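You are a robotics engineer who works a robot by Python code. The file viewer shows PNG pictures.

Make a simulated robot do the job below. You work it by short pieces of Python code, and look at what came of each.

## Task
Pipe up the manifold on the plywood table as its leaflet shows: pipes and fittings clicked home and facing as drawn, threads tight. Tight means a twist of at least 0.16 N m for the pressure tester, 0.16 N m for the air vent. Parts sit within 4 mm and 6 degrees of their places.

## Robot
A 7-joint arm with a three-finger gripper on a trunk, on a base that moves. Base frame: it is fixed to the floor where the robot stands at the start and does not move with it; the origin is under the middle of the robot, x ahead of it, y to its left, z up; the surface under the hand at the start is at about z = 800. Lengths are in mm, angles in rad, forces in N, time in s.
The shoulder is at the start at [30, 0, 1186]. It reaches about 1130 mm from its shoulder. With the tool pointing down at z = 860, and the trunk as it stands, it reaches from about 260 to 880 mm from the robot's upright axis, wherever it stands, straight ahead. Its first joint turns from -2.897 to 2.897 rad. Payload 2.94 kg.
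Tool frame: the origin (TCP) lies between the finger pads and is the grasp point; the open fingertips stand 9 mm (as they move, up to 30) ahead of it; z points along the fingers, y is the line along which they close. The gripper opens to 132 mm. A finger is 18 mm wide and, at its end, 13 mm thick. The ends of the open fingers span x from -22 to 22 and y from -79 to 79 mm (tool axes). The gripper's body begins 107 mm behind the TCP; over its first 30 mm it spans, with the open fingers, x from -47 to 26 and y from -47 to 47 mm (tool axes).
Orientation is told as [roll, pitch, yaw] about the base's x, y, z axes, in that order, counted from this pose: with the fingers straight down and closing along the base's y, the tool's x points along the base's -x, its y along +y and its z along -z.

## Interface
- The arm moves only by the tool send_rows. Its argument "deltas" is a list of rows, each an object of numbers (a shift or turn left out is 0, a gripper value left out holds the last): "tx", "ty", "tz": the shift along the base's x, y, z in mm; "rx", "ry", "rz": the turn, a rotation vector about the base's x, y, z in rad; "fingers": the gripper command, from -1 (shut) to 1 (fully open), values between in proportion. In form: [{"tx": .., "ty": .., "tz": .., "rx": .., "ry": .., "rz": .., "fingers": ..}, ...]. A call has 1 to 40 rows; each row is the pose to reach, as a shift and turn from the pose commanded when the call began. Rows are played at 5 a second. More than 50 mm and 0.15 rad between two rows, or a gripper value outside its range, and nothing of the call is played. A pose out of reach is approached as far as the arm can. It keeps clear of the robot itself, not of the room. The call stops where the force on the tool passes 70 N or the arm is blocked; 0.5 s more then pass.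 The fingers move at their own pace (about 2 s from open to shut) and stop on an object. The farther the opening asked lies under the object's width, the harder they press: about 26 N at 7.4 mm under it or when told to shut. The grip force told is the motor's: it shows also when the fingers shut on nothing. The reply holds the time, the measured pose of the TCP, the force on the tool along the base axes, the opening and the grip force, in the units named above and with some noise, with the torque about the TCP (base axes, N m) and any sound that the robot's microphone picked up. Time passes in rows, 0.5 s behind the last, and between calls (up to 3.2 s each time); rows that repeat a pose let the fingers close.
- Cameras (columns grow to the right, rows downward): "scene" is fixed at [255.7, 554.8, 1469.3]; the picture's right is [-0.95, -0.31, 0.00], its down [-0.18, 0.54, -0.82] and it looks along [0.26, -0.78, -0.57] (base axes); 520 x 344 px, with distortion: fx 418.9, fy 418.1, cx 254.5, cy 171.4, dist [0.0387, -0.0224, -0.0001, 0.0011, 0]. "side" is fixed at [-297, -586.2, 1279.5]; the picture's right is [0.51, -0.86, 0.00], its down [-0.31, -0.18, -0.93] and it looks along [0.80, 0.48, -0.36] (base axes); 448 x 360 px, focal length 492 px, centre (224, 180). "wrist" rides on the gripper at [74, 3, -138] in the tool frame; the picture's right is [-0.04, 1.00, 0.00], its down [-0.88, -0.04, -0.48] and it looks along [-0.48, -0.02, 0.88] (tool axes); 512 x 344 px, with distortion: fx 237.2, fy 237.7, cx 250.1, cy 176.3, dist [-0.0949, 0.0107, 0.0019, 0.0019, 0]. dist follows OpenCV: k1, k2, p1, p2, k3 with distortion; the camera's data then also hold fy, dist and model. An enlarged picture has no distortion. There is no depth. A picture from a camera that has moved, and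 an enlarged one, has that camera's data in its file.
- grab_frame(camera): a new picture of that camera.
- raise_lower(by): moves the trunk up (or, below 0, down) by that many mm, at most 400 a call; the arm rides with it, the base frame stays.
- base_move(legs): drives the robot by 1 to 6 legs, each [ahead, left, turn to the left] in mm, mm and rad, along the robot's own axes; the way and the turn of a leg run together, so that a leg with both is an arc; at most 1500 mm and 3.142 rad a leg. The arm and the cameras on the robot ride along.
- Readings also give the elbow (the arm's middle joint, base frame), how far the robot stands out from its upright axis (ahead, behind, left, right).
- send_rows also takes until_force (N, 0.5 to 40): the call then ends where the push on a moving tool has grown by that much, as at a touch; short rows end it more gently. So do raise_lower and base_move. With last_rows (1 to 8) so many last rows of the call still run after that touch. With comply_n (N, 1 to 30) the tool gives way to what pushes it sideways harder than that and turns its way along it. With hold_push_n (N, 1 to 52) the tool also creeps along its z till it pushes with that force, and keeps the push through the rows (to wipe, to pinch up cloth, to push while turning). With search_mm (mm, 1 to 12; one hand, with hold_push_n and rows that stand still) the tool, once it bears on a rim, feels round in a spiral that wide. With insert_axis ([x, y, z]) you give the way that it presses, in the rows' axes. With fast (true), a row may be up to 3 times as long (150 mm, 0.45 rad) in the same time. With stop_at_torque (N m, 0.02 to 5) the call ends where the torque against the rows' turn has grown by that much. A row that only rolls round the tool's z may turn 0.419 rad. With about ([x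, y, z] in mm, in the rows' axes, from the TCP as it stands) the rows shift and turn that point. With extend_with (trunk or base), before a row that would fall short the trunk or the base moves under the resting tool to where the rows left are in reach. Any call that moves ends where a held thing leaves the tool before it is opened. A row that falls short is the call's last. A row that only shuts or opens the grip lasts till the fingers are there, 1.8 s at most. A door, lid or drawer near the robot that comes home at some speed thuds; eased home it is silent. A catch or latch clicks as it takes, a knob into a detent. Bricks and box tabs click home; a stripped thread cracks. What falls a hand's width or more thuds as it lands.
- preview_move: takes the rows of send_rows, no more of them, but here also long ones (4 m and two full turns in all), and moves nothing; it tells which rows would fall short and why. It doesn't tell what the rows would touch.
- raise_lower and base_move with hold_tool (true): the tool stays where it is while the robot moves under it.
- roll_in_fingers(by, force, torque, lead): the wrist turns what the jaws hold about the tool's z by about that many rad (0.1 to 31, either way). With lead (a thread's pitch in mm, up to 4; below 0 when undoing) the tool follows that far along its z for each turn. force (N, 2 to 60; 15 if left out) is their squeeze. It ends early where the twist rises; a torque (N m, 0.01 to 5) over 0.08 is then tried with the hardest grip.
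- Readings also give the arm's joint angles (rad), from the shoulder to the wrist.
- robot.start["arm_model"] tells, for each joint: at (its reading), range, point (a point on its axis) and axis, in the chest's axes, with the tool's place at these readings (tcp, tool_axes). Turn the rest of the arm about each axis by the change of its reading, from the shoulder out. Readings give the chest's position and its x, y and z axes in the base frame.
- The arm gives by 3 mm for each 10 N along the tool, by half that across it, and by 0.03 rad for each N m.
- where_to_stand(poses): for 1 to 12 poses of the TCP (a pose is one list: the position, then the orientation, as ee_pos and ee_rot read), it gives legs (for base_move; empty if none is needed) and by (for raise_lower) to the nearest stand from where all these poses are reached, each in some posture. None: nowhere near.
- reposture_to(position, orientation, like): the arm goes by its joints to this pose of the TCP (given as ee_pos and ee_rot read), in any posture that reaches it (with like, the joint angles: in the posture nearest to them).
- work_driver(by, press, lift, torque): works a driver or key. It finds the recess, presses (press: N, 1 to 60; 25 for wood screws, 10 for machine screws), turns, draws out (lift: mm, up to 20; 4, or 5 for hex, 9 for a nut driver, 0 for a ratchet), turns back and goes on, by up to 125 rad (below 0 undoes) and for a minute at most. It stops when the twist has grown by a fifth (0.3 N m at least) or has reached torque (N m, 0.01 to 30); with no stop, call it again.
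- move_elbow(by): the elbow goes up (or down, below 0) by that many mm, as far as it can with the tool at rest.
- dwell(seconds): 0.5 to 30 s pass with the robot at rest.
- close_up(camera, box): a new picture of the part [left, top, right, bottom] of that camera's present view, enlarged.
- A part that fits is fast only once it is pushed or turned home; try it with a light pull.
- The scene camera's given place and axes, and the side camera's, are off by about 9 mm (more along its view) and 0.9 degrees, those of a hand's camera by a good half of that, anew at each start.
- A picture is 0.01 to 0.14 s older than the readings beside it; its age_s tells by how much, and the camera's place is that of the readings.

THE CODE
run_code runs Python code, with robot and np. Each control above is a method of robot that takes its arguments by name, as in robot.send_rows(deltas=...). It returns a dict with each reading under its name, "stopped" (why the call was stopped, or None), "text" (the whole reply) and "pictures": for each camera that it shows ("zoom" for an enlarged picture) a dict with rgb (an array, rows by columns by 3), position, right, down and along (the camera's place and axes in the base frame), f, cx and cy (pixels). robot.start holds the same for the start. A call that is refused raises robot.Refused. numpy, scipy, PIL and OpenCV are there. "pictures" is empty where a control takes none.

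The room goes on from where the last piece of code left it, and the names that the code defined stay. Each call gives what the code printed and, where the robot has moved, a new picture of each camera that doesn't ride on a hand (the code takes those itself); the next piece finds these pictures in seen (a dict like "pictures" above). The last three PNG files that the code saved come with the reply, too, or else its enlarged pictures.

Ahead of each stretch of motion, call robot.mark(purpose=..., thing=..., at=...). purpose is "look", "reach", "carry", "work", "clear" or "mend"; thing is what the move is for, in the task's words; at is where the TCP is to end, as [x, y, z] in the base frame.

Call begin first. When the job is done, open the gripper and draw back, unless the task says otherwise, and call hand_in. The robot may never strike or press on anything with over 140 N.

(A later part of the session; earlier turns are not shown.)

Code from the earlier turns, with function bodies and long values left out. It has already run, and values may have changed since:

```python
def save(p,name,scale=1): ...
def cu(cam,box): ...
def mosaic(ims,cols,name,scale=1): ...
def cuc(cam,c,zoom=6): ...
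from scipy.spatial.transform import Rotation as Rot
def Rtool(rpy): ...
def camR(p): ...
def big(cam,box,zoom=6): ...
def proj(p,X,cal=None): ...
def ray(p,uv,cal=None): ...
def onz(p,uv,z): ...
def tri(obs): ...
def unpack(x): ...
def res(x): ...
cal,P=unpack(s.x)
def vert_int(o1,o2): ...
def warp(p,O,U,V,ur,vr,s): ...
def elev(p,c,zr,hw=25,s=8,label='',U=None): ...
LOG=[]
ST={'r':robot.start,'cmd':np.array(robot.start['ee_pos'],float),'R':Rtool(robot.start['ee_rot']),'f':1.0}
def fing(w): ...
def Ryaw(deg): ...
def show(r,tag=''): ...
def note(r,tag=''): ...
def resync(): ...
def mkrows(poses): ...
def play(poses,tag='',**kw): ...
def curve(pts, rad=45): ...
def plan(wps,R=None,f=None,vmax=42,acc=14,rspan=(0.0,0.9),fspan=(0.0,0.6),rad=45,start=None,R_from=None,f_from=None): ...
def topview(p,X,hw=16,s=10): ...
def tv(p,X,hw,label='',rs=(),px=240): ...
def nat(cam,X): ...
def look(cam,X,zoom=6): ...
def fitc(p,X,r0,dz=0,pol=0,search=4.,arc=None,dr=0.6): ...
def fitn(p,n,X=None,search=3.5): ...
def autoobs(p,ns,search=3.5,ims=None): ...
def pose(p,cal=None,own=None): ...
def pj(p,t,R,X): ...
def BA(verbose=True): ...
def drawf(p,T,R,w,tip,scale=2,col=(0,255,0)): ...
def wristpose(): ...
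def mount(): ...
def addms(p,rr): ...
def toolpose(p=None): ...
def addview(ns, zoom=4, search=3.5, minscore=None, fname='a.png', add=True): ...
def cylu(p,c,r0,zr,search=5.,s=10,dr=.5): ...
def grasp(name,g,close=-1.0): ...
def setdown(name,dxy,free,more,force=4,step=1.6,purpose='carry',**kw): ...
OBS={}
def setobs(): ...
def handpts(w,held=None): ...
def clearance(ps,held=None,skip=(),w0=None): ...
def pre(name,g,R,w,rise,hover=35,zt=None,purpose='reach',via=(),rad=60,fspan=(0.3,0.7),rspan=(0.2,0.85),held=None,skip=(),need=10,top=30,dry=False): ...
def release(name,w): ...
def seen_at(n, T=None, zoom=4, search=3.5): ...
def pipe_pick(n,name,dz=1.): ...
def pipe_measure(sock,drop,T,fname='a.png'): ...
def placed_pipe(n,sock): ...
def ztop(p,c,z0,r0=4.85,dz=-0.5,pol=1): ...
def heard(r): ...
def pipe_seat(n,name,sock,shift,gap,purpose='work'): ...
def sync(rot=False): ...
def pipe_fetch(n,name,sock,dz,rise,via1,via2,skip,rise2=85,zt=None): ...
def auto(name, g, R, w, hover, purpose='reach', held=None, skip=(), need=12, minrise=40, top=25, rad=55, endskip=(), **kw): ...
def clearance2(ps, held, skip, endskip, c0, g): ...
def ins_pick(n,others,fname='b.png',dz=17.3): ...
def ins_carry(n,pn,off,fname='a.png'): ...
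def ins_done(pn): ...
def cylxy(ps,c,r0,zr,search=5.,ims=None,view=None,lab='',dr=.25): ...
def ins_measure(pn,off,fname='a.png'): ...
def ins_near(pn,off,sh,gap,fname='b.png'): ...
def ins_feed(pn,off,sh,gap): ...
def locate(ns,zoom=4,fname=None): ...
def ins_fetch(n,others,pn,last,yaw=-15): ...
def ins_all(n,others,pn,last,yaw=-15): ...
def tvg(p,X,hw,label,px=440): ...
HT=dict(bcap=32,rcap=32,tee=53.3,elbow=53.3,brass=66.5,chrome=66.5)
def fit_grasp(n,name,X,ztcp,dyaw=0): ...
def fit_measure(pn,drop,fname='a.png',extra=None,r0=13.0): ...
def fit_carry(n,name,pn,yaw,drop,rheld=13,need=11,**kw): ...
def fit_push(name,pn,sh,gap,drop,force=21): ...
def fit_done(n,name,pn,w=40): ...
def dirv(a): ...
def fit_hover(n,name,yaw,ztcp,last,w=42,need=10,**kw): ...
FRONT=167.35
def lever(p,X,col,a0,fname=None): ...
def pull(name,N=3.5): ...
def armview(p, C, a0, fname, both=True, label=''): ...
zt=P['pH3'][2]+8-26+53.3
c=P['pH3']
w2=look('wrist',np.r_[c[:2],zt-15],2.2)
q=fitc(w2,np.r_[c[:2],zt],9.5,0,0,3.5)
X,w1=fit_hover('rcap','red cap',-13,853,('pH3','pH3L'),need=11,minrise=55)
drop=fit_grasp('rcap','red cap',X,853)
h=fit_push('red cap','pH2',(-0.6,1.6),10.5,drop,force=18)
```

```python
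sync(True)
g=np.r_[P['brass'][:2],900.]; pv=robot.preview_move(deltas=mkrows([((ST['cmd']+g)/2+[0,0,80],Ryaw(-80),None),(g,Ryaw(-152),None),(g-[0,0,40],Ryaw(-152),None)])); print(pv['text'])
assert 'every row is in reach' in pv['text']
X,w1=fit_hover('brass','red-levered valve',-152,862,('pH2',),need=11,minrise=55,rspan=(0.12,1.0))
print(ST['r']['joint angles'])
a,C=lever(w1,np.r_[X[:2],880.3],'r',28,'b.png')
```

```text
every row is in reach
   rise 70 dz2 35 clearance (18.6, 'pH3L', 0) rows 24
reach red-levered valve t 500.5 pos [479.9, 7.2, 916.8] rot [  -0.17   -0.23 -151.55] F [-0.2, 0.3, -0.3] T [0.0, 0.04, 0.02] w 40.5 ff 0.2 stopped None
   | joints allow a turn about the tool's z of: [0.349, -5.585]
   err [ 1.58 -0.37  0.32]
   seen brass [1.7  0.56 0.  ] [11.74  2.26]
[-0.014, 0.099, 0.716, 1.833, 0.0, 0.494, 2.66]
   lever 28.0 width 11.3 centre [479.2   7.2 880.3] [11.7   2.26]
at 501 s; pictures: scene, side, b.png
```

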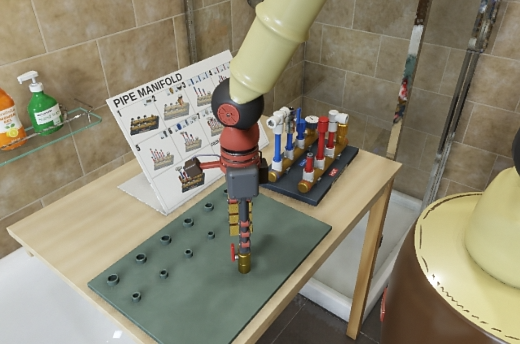

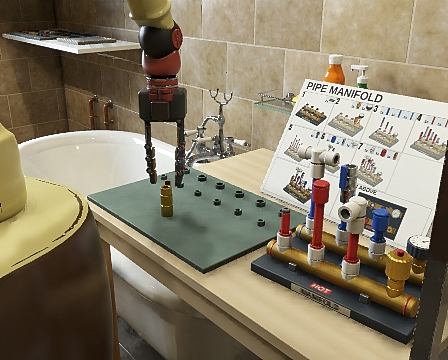

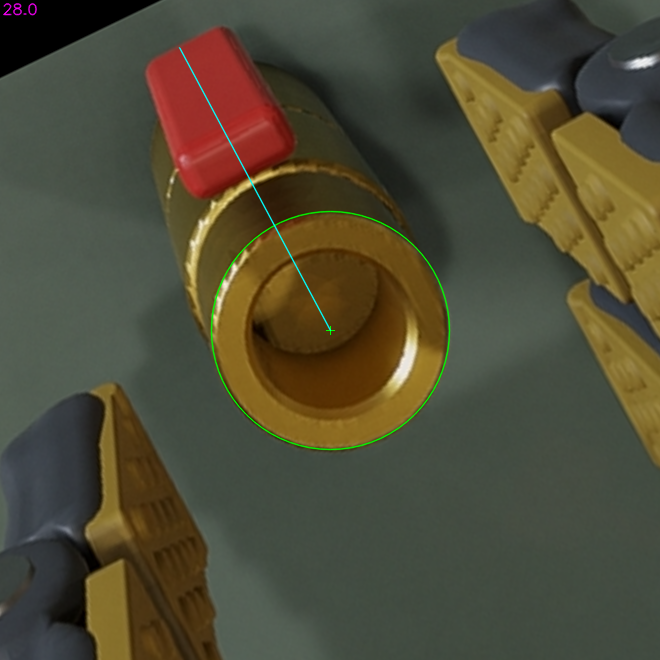

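```python
drop=fit_grasp('brass','red-levered valve',X,862); OBS.pop('brassL'); print(drop)
T,TR=toolpose(); w1=look('wrist',np.r_[T[:2]+8*dirv(28),880.3],2.5)
a,C=lever(w1,np.r_[P['brass'][:2],880.3],'r',28,'b.png'); yaw=np.degrees(ST['r']['ee_rot'][2])+FRONT-a; offv=(C-T)@TR; print('place yaw',yaw,'top in tool',offv.round(2))
assert -18<yaw<-8
ST['R']=Rtool(ST['r']['ee_rot'])
sh,gap=fit_carry('brass','red-levered valve','pH1',yaw,drop,rheld=14,rspan=(0.04,0.85))
T,TR=toolpose(); w2=look('wrist',T+TR@(offv+[8,0,0]),2.5); lever(w2,T+TR@offv,'r',FRONT,'c.png')
```

```text
grasp red-levered valve t 502.9 pos [479.9, 8.2, 864.2] rot [   0.     -0.46 -151.55] F [-0.9, -0.7, 0.6] T [0.01, 0.01, 0.02] w 25.8 ff 26.1 stopped None
   | joints allow a turn about the tool's z of: [0.349, -5.585]
   T [478.75   7.73 863.23] err [-1.39 -0.04  1.23]
49.46369744336516
   lever 32.3 width 15.3 centre [477.    6.7 880.3] [11.9   2.19]
place yaw -16.52404063422022 top in tool [ -2.16   0.   -17.06]
   rise 40 dz2 35 clearance (17.1, 'pH2', 25) rows 26
carry red-levered valve t 509.2 pos [416.3, -293.7, 983.6] rot [ -0.17   0.29 -17.02] F [0.4, 0.7, -0.7] T [0.02, 0.03, -0.02] w 25.8 ff 26.2 stopped None
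   | joints allow a turn about the tool's z of: [3.316, -2.618]
   err [ 0.55  0.35 -0.82]
   fitting [ 0.22 -0.61] [('scene', -0.1, 13.1, 0.83), ('side', 0.65, 12.95, 1.22)]
   pipe [0.26 0.27] [('scene', -0.3, 7.35, 0.77), ('side', -0.15, 7.4, 1.04)]
   gap 8.8 shift [-0.22  0.61] T-c [-0.5  0.3 65.6]
   lever 161.9 width 11.8 centre [ 419.5 -295.5  998.5] [11.8   2.24]
at 509 s; pictures: scene, side, b.png, a.png, c.png
```

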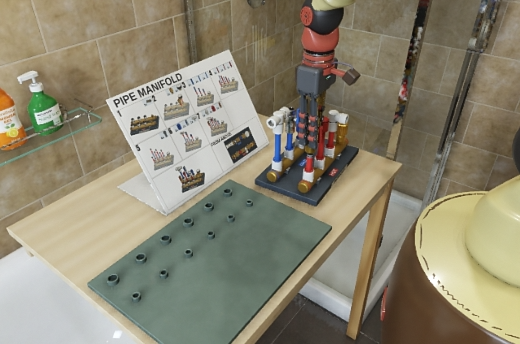

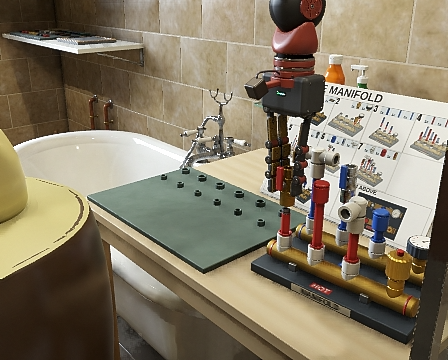

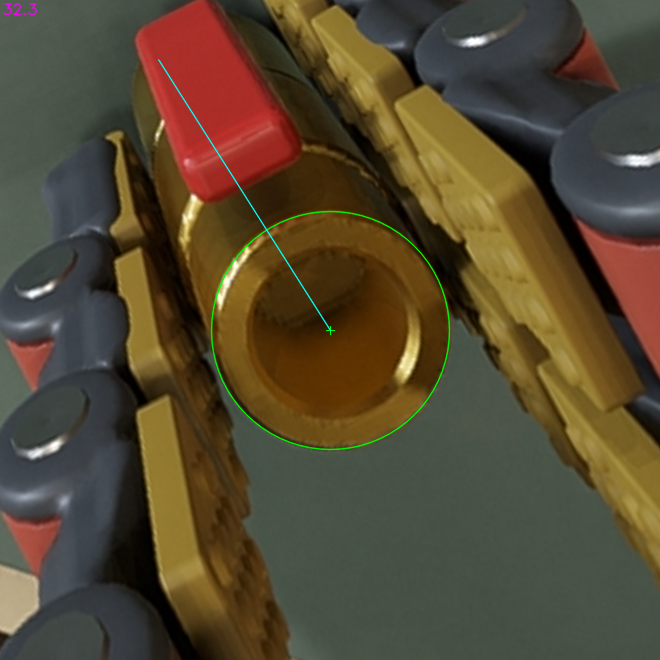

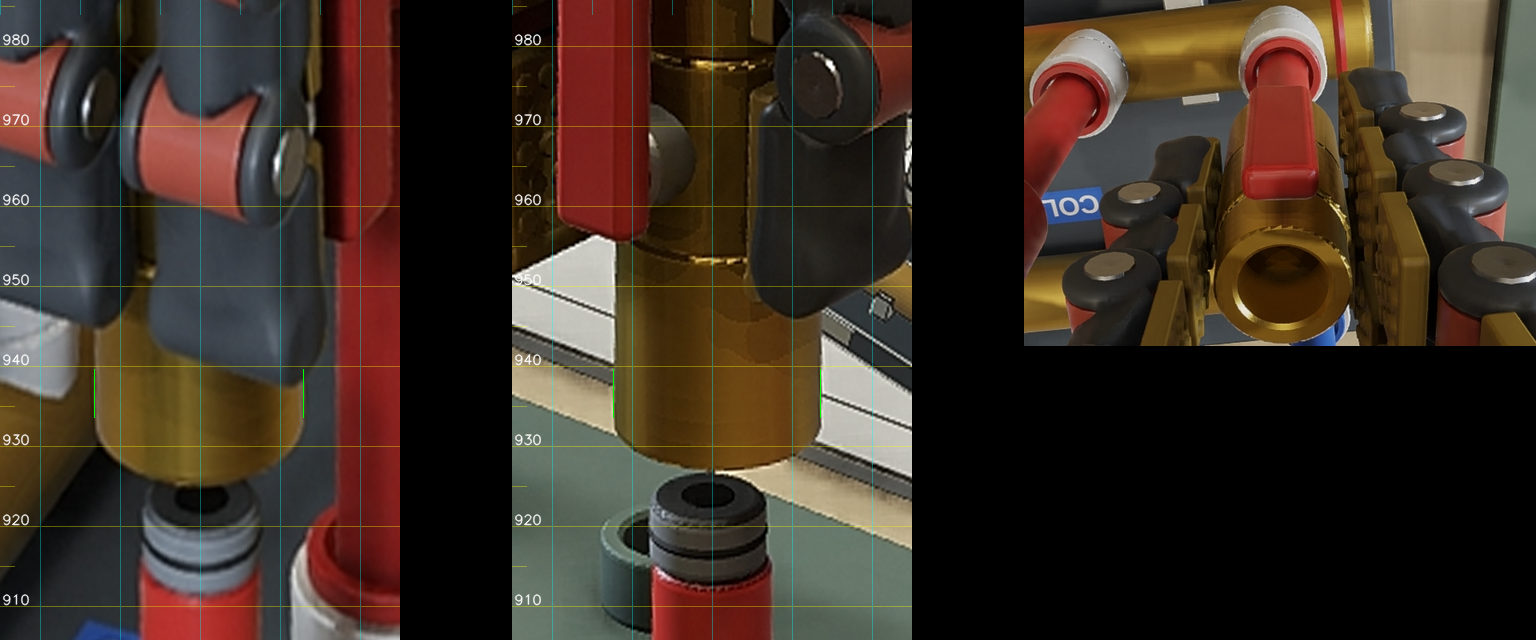

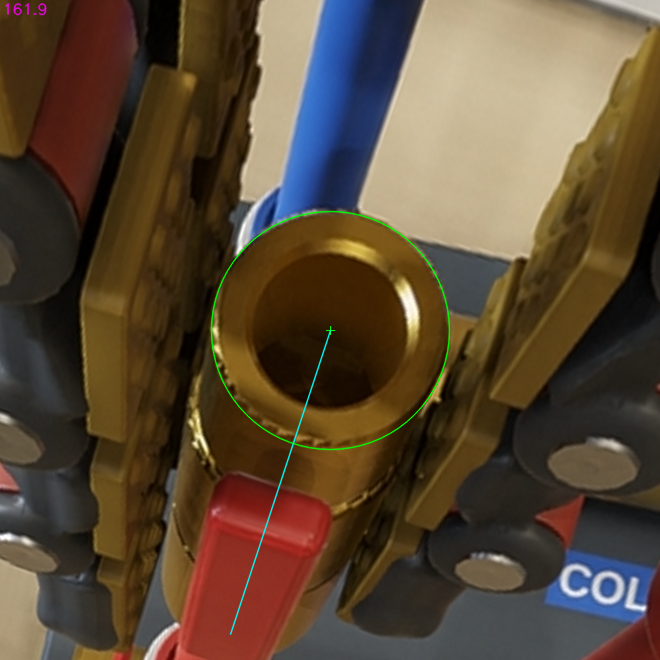

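```python
T=sync(); Ra=ST['R']; dy=np.radians(5.3); dxy=np.array([0.0,0.4]); free=7.5
robot.mark(purpose='work',thing='red-levered valve',at=[float(T[0]),float(T[1]),float(T[2]-35)])
Rb=Rot.from_rotvec([0,0,dy]).as_matrix()@Ra
ps=[(T+np.r_[dxy*a,-free*b],Rot.from_rotvec([0,0,dy*a]).as_matrix()@Ra,None) for a,b in [(.55,.3),(1,.65),(1,1)]]
ps+=[(T+np.r_[dxy,-free-2.5*i],Rb,None) for i in range(1,18)]
r=play(ps,'brass down',until_force=18); h=heard(r)
assert h==['snap']
fit_done('brass','red-levered valve','pH1',w=38)
c=P['pH1']; zt=c[2]+8-26+66.5; Xc=np.r_[c[:2],zt]
w2=look('wrist',Xc+np.r_[8*dirv(FRONT),0],2.5); lever(w2,Xc,'r',FRONT,'b.png')
OBS['pH1L']=(*(Xc[:2]+21*dirv(FRONT)),7,zt+3)
```

```text
brass down t 514.0 pos [416.8, -295.3, 941.8] rot [  0.     0.29 -11.34] F [-0.3, 2.0, -1.0] T [0.06, -0.02, 0.02] w 25.3 ff 25.9 stopped stopped in row 20: the force on the tool changed by as much as was asked; the commanded pose now lies on the row's line, as far along as the tool got
   | joints allow a turn about the tool's z of: [3.316, -2.443]
   | heard: snap
   | stopped in row 20: the force on the tool changed by as much as was asked; the commanded pose now lies on the row's line, as far along as the tool got
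pull red-levered valve t 514.9 pos [416.6, -295.0, 941.8] rot [ -0.17   0.17 -11.46] F [2.1, -1.0, -1.4] T [-0.03, -0.1, 0.06] w 25.3 ff 25.8 stopped stopped in row 2: the force on the tool changed by as much as was asked; the commanded pose now lies on the row's line, as far along as the tool got
   | joints allow a turn about the tool's z of: [3.316, -2.443]
   | stopped in row 2: the force on the tool changed by as much as was asked; the commanded pose now lies on the row's line, as far along as the tool got
   F0 0 rose [-0.2  0.3  0. ]
release red-levered valve t 515.9 pos [415.6, -294.8, 942.3] rot [ -0.11   0.23 -11.46] F [-0.3, 0.5, 0.1] T [0.03, -0.02, 0.0] w 37.6 ff 0.0 stopped None
   | mean force: [1.47, -0.16, -1.12]
   | joints allow a turn about the tool's z of: [3.316, -2.443]
   top expected 964.3
   lever 167.8 width 11.6 centre [ 418.2 -293.7  964.3] [11.64  2.29]
at 516 s; pictures: scene, side, c.png, b.png
```

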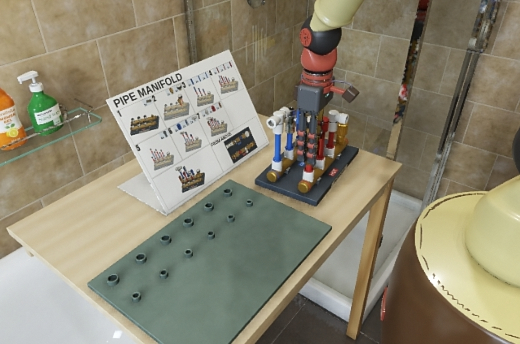

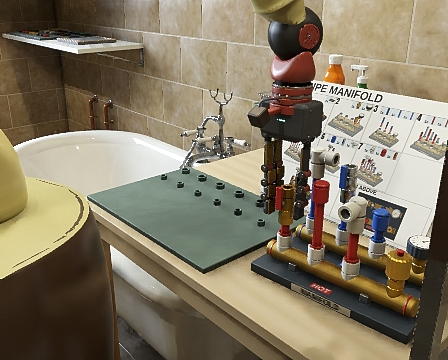

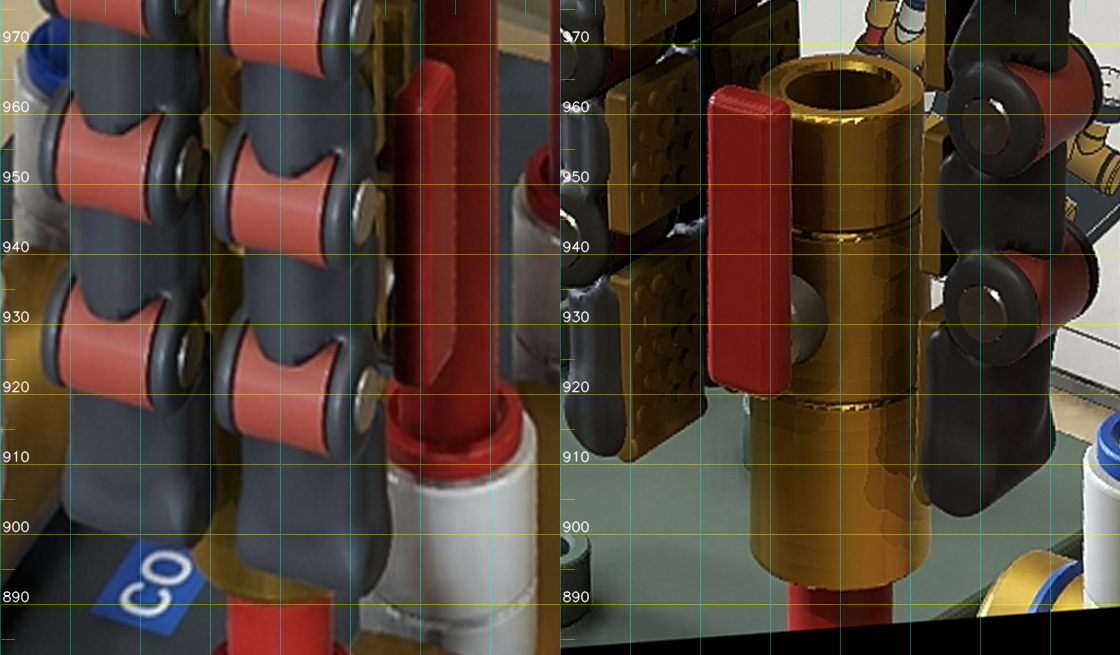

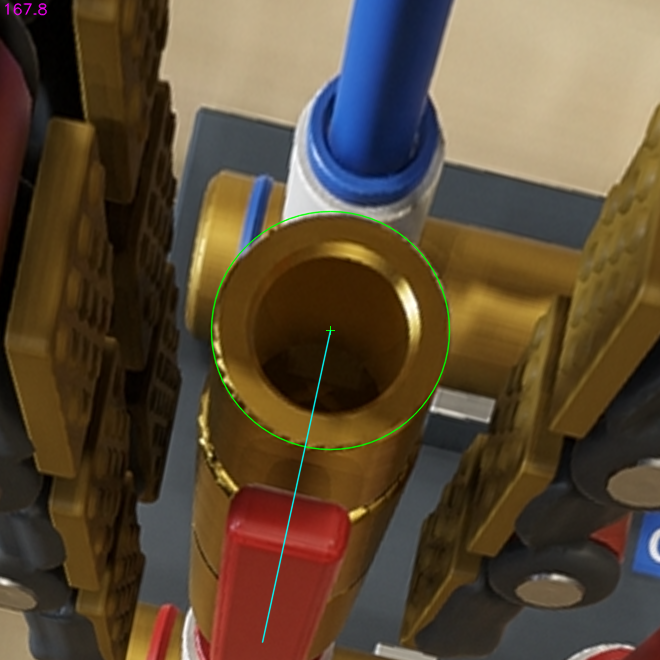

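```python
T=sync(True); g=np.array([450.,-130,1090])
robot.mark(purpose='clear',thing='manifold',at=g.tolist())
ps=plan([T+[0,0,140],g],f=1.0,fspan=(0.6,1.0),rad=50); cl=clearance2(ps,None,('pH1','pH1L'),(),T,g); print(cl); assert cl[0]>8
r=play(ps,'draw back')
DF=big('side',[265,135,435,335],5); SF=big('scene',[255,95,365,205],6)
save(DF,'a.png',1.3); save(SF,'b.png',1.6)
ims=[]
for pn,n in [('pC1','tee'),('pC2','chrome'),('pC3','bcap'),('pH1','brass'),('pH2','rcap'),('pH3','elbow')]:
    c=P[pn]; zt=c[2]+8-26+HT[n]; r0={'tee':9.6,'elbow':9.6,'bcap':10.9,'rcap':10.9}.get(n,11.8); X=np.r_[c[:2],zt]
    qa=fitc(SF,X,r0,0,0,2.5); qb=fitc(DF,X,r0,0,0,2.5); Y=tri([(SF,proj(SF,qa[0])),(DF,proj(DF,qb[0]))])
    zb=c[2]-18; e,info=cylxy([SF,DF],c,13,(zb+2,zb+12),search=2,dr=.2)
    print(n,'top off its place',(Y-X).round(2),'foot',(e-c[:2]).round(2))
    ims.append(elev(DF,c,(zb-15,zb+75),22,7,n))
mosaic(ims,6,'c.png')
print([ (t,heard(rr)) for t,rr in LOG if heard(rr)])
```

```text
(11.8, 'pH2', 0)
draw back t 519.6 pos [450.3, -131.2, 1091.4] rot [ -0.29   0.   -11.63] F [0.6, -0.3, 0.4] T [0.03, 0.0, 0.01] w 131.4 ff 0.1 stopped None
   | joints allow a turn about the tool's z of: [2.967, -2.793]
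tee top off its place [-0.22  0.13  0.38] foot [0.02 0.11]
chrome top off its place [-0.32  0.12 -0.59] foot [-0.4  -0.05]
bcap top off its place [-2.2   0.31  0.69] foot [0.09 0.07]
brass top off its place [-0.22 -0.25 -0.22] foot [ 0.02 -0.1 ]
rcap top off its place [0.17 0.34 0.42] foot [0.08 0.13]
elbow top off its place [-0.03  0.2   0.2 ] foot [-0.31  0.03]
[('short blue pipe down', ['snap']), ('release short blue pipe', ['pop']), ('medium blue pipe down', ['snap']), ('short blue pipe down', ['snap']), ('long blue pipe down', ['snap']), ('short red pipe down', ['snap']), ('medium red pipe down', ['snap']), ('long red pipe down', ['snap']), ('blue cap down', ['snap']), ('blue-levered valve down', ['snap']), ('tee down', ['snap']), ('elbow down', ['snap']), ('red cap down', ['snap']), ('brass down', ['snap'])]
at 520 s; pictures: scene, side, a.png, b.png, c.png
```

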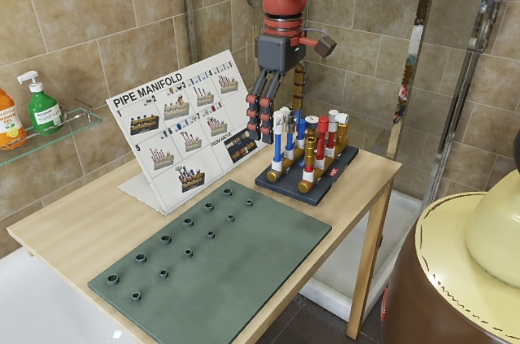

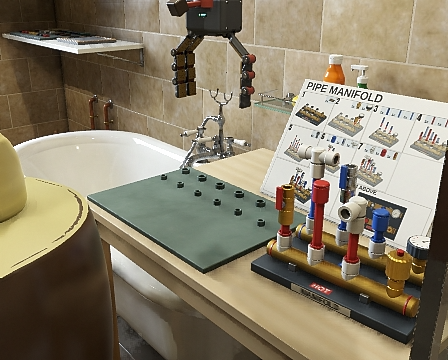

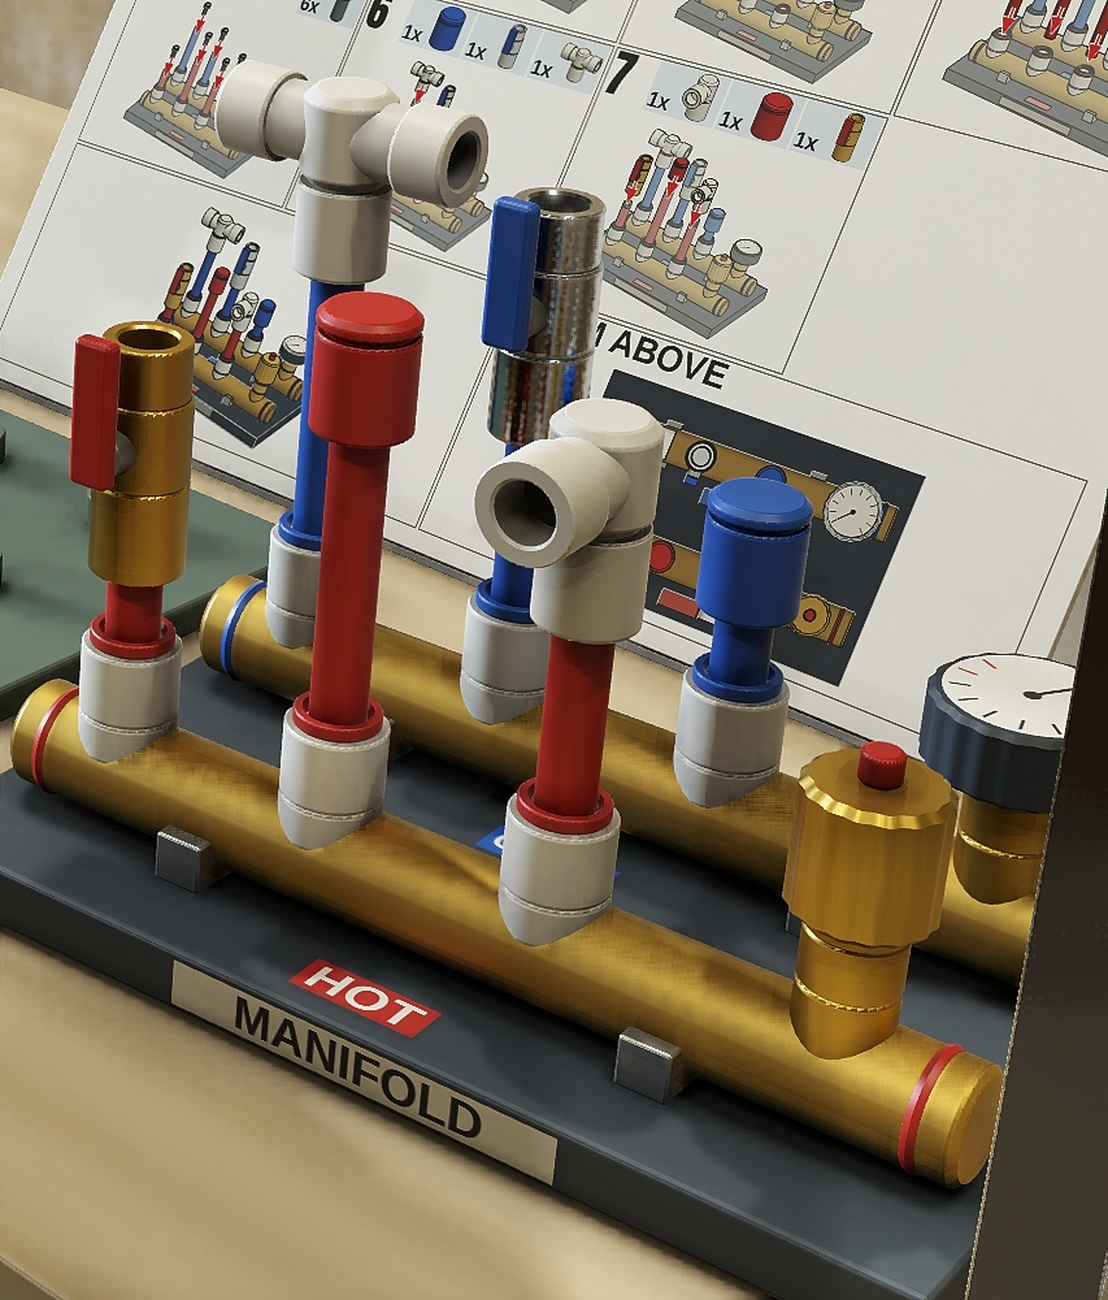

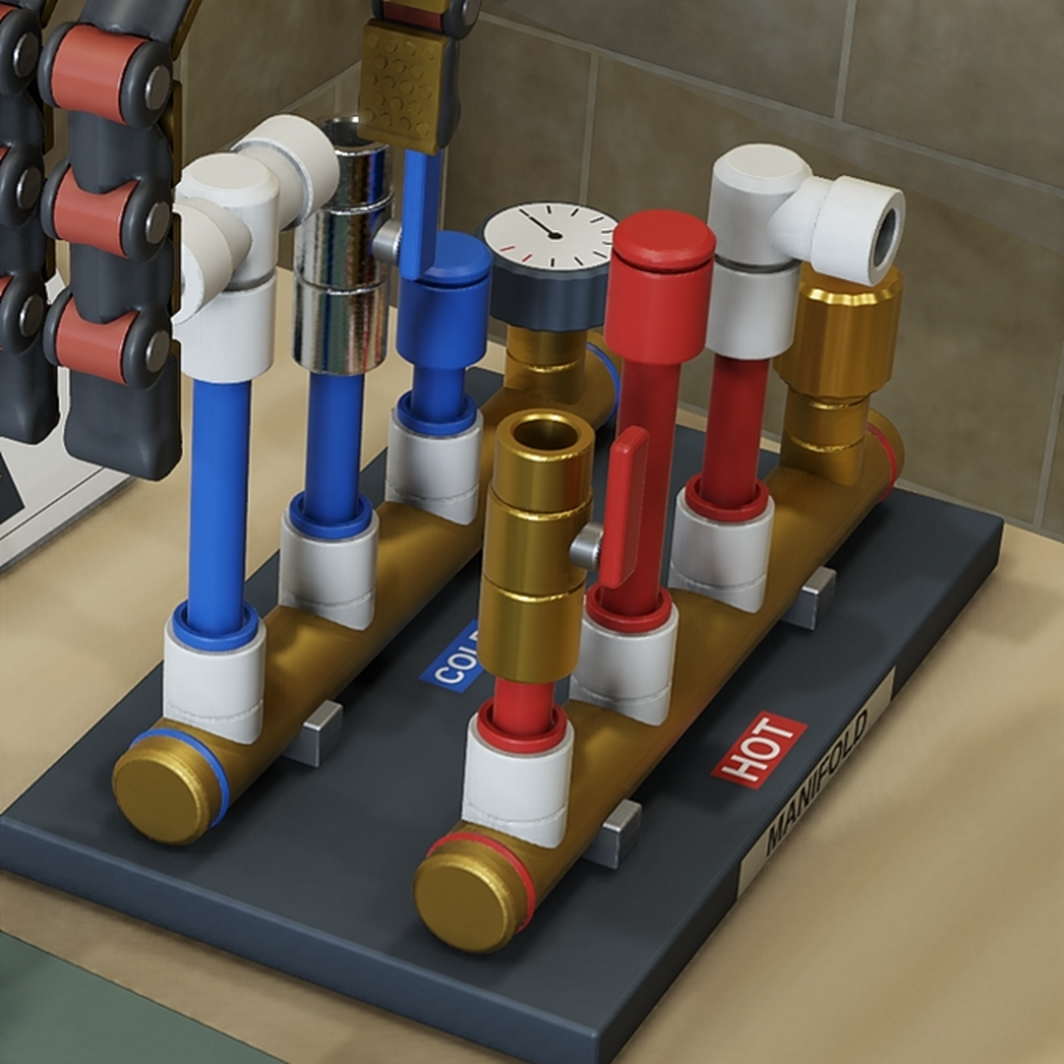

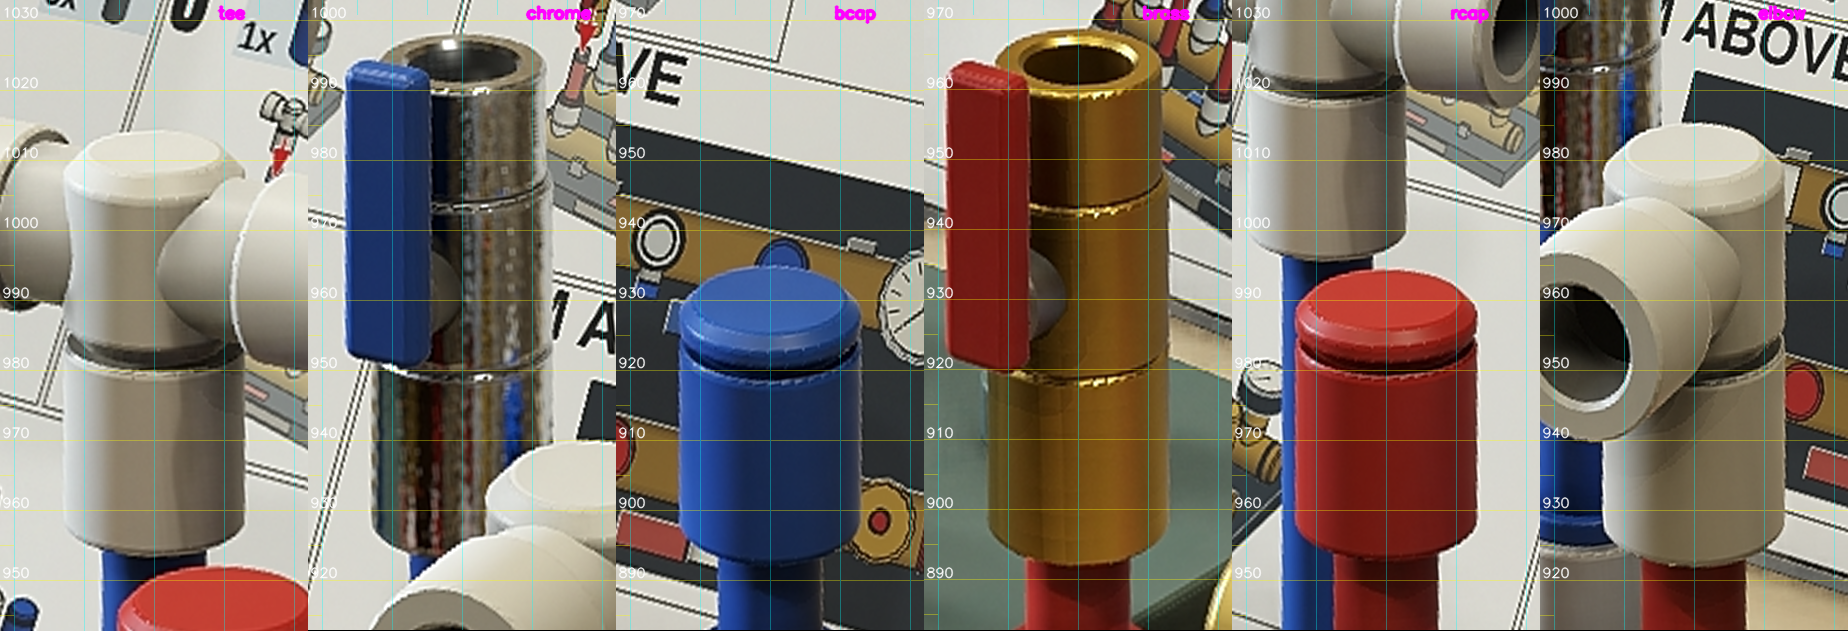

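Request:
hand_in()

```text
Handed in.
```

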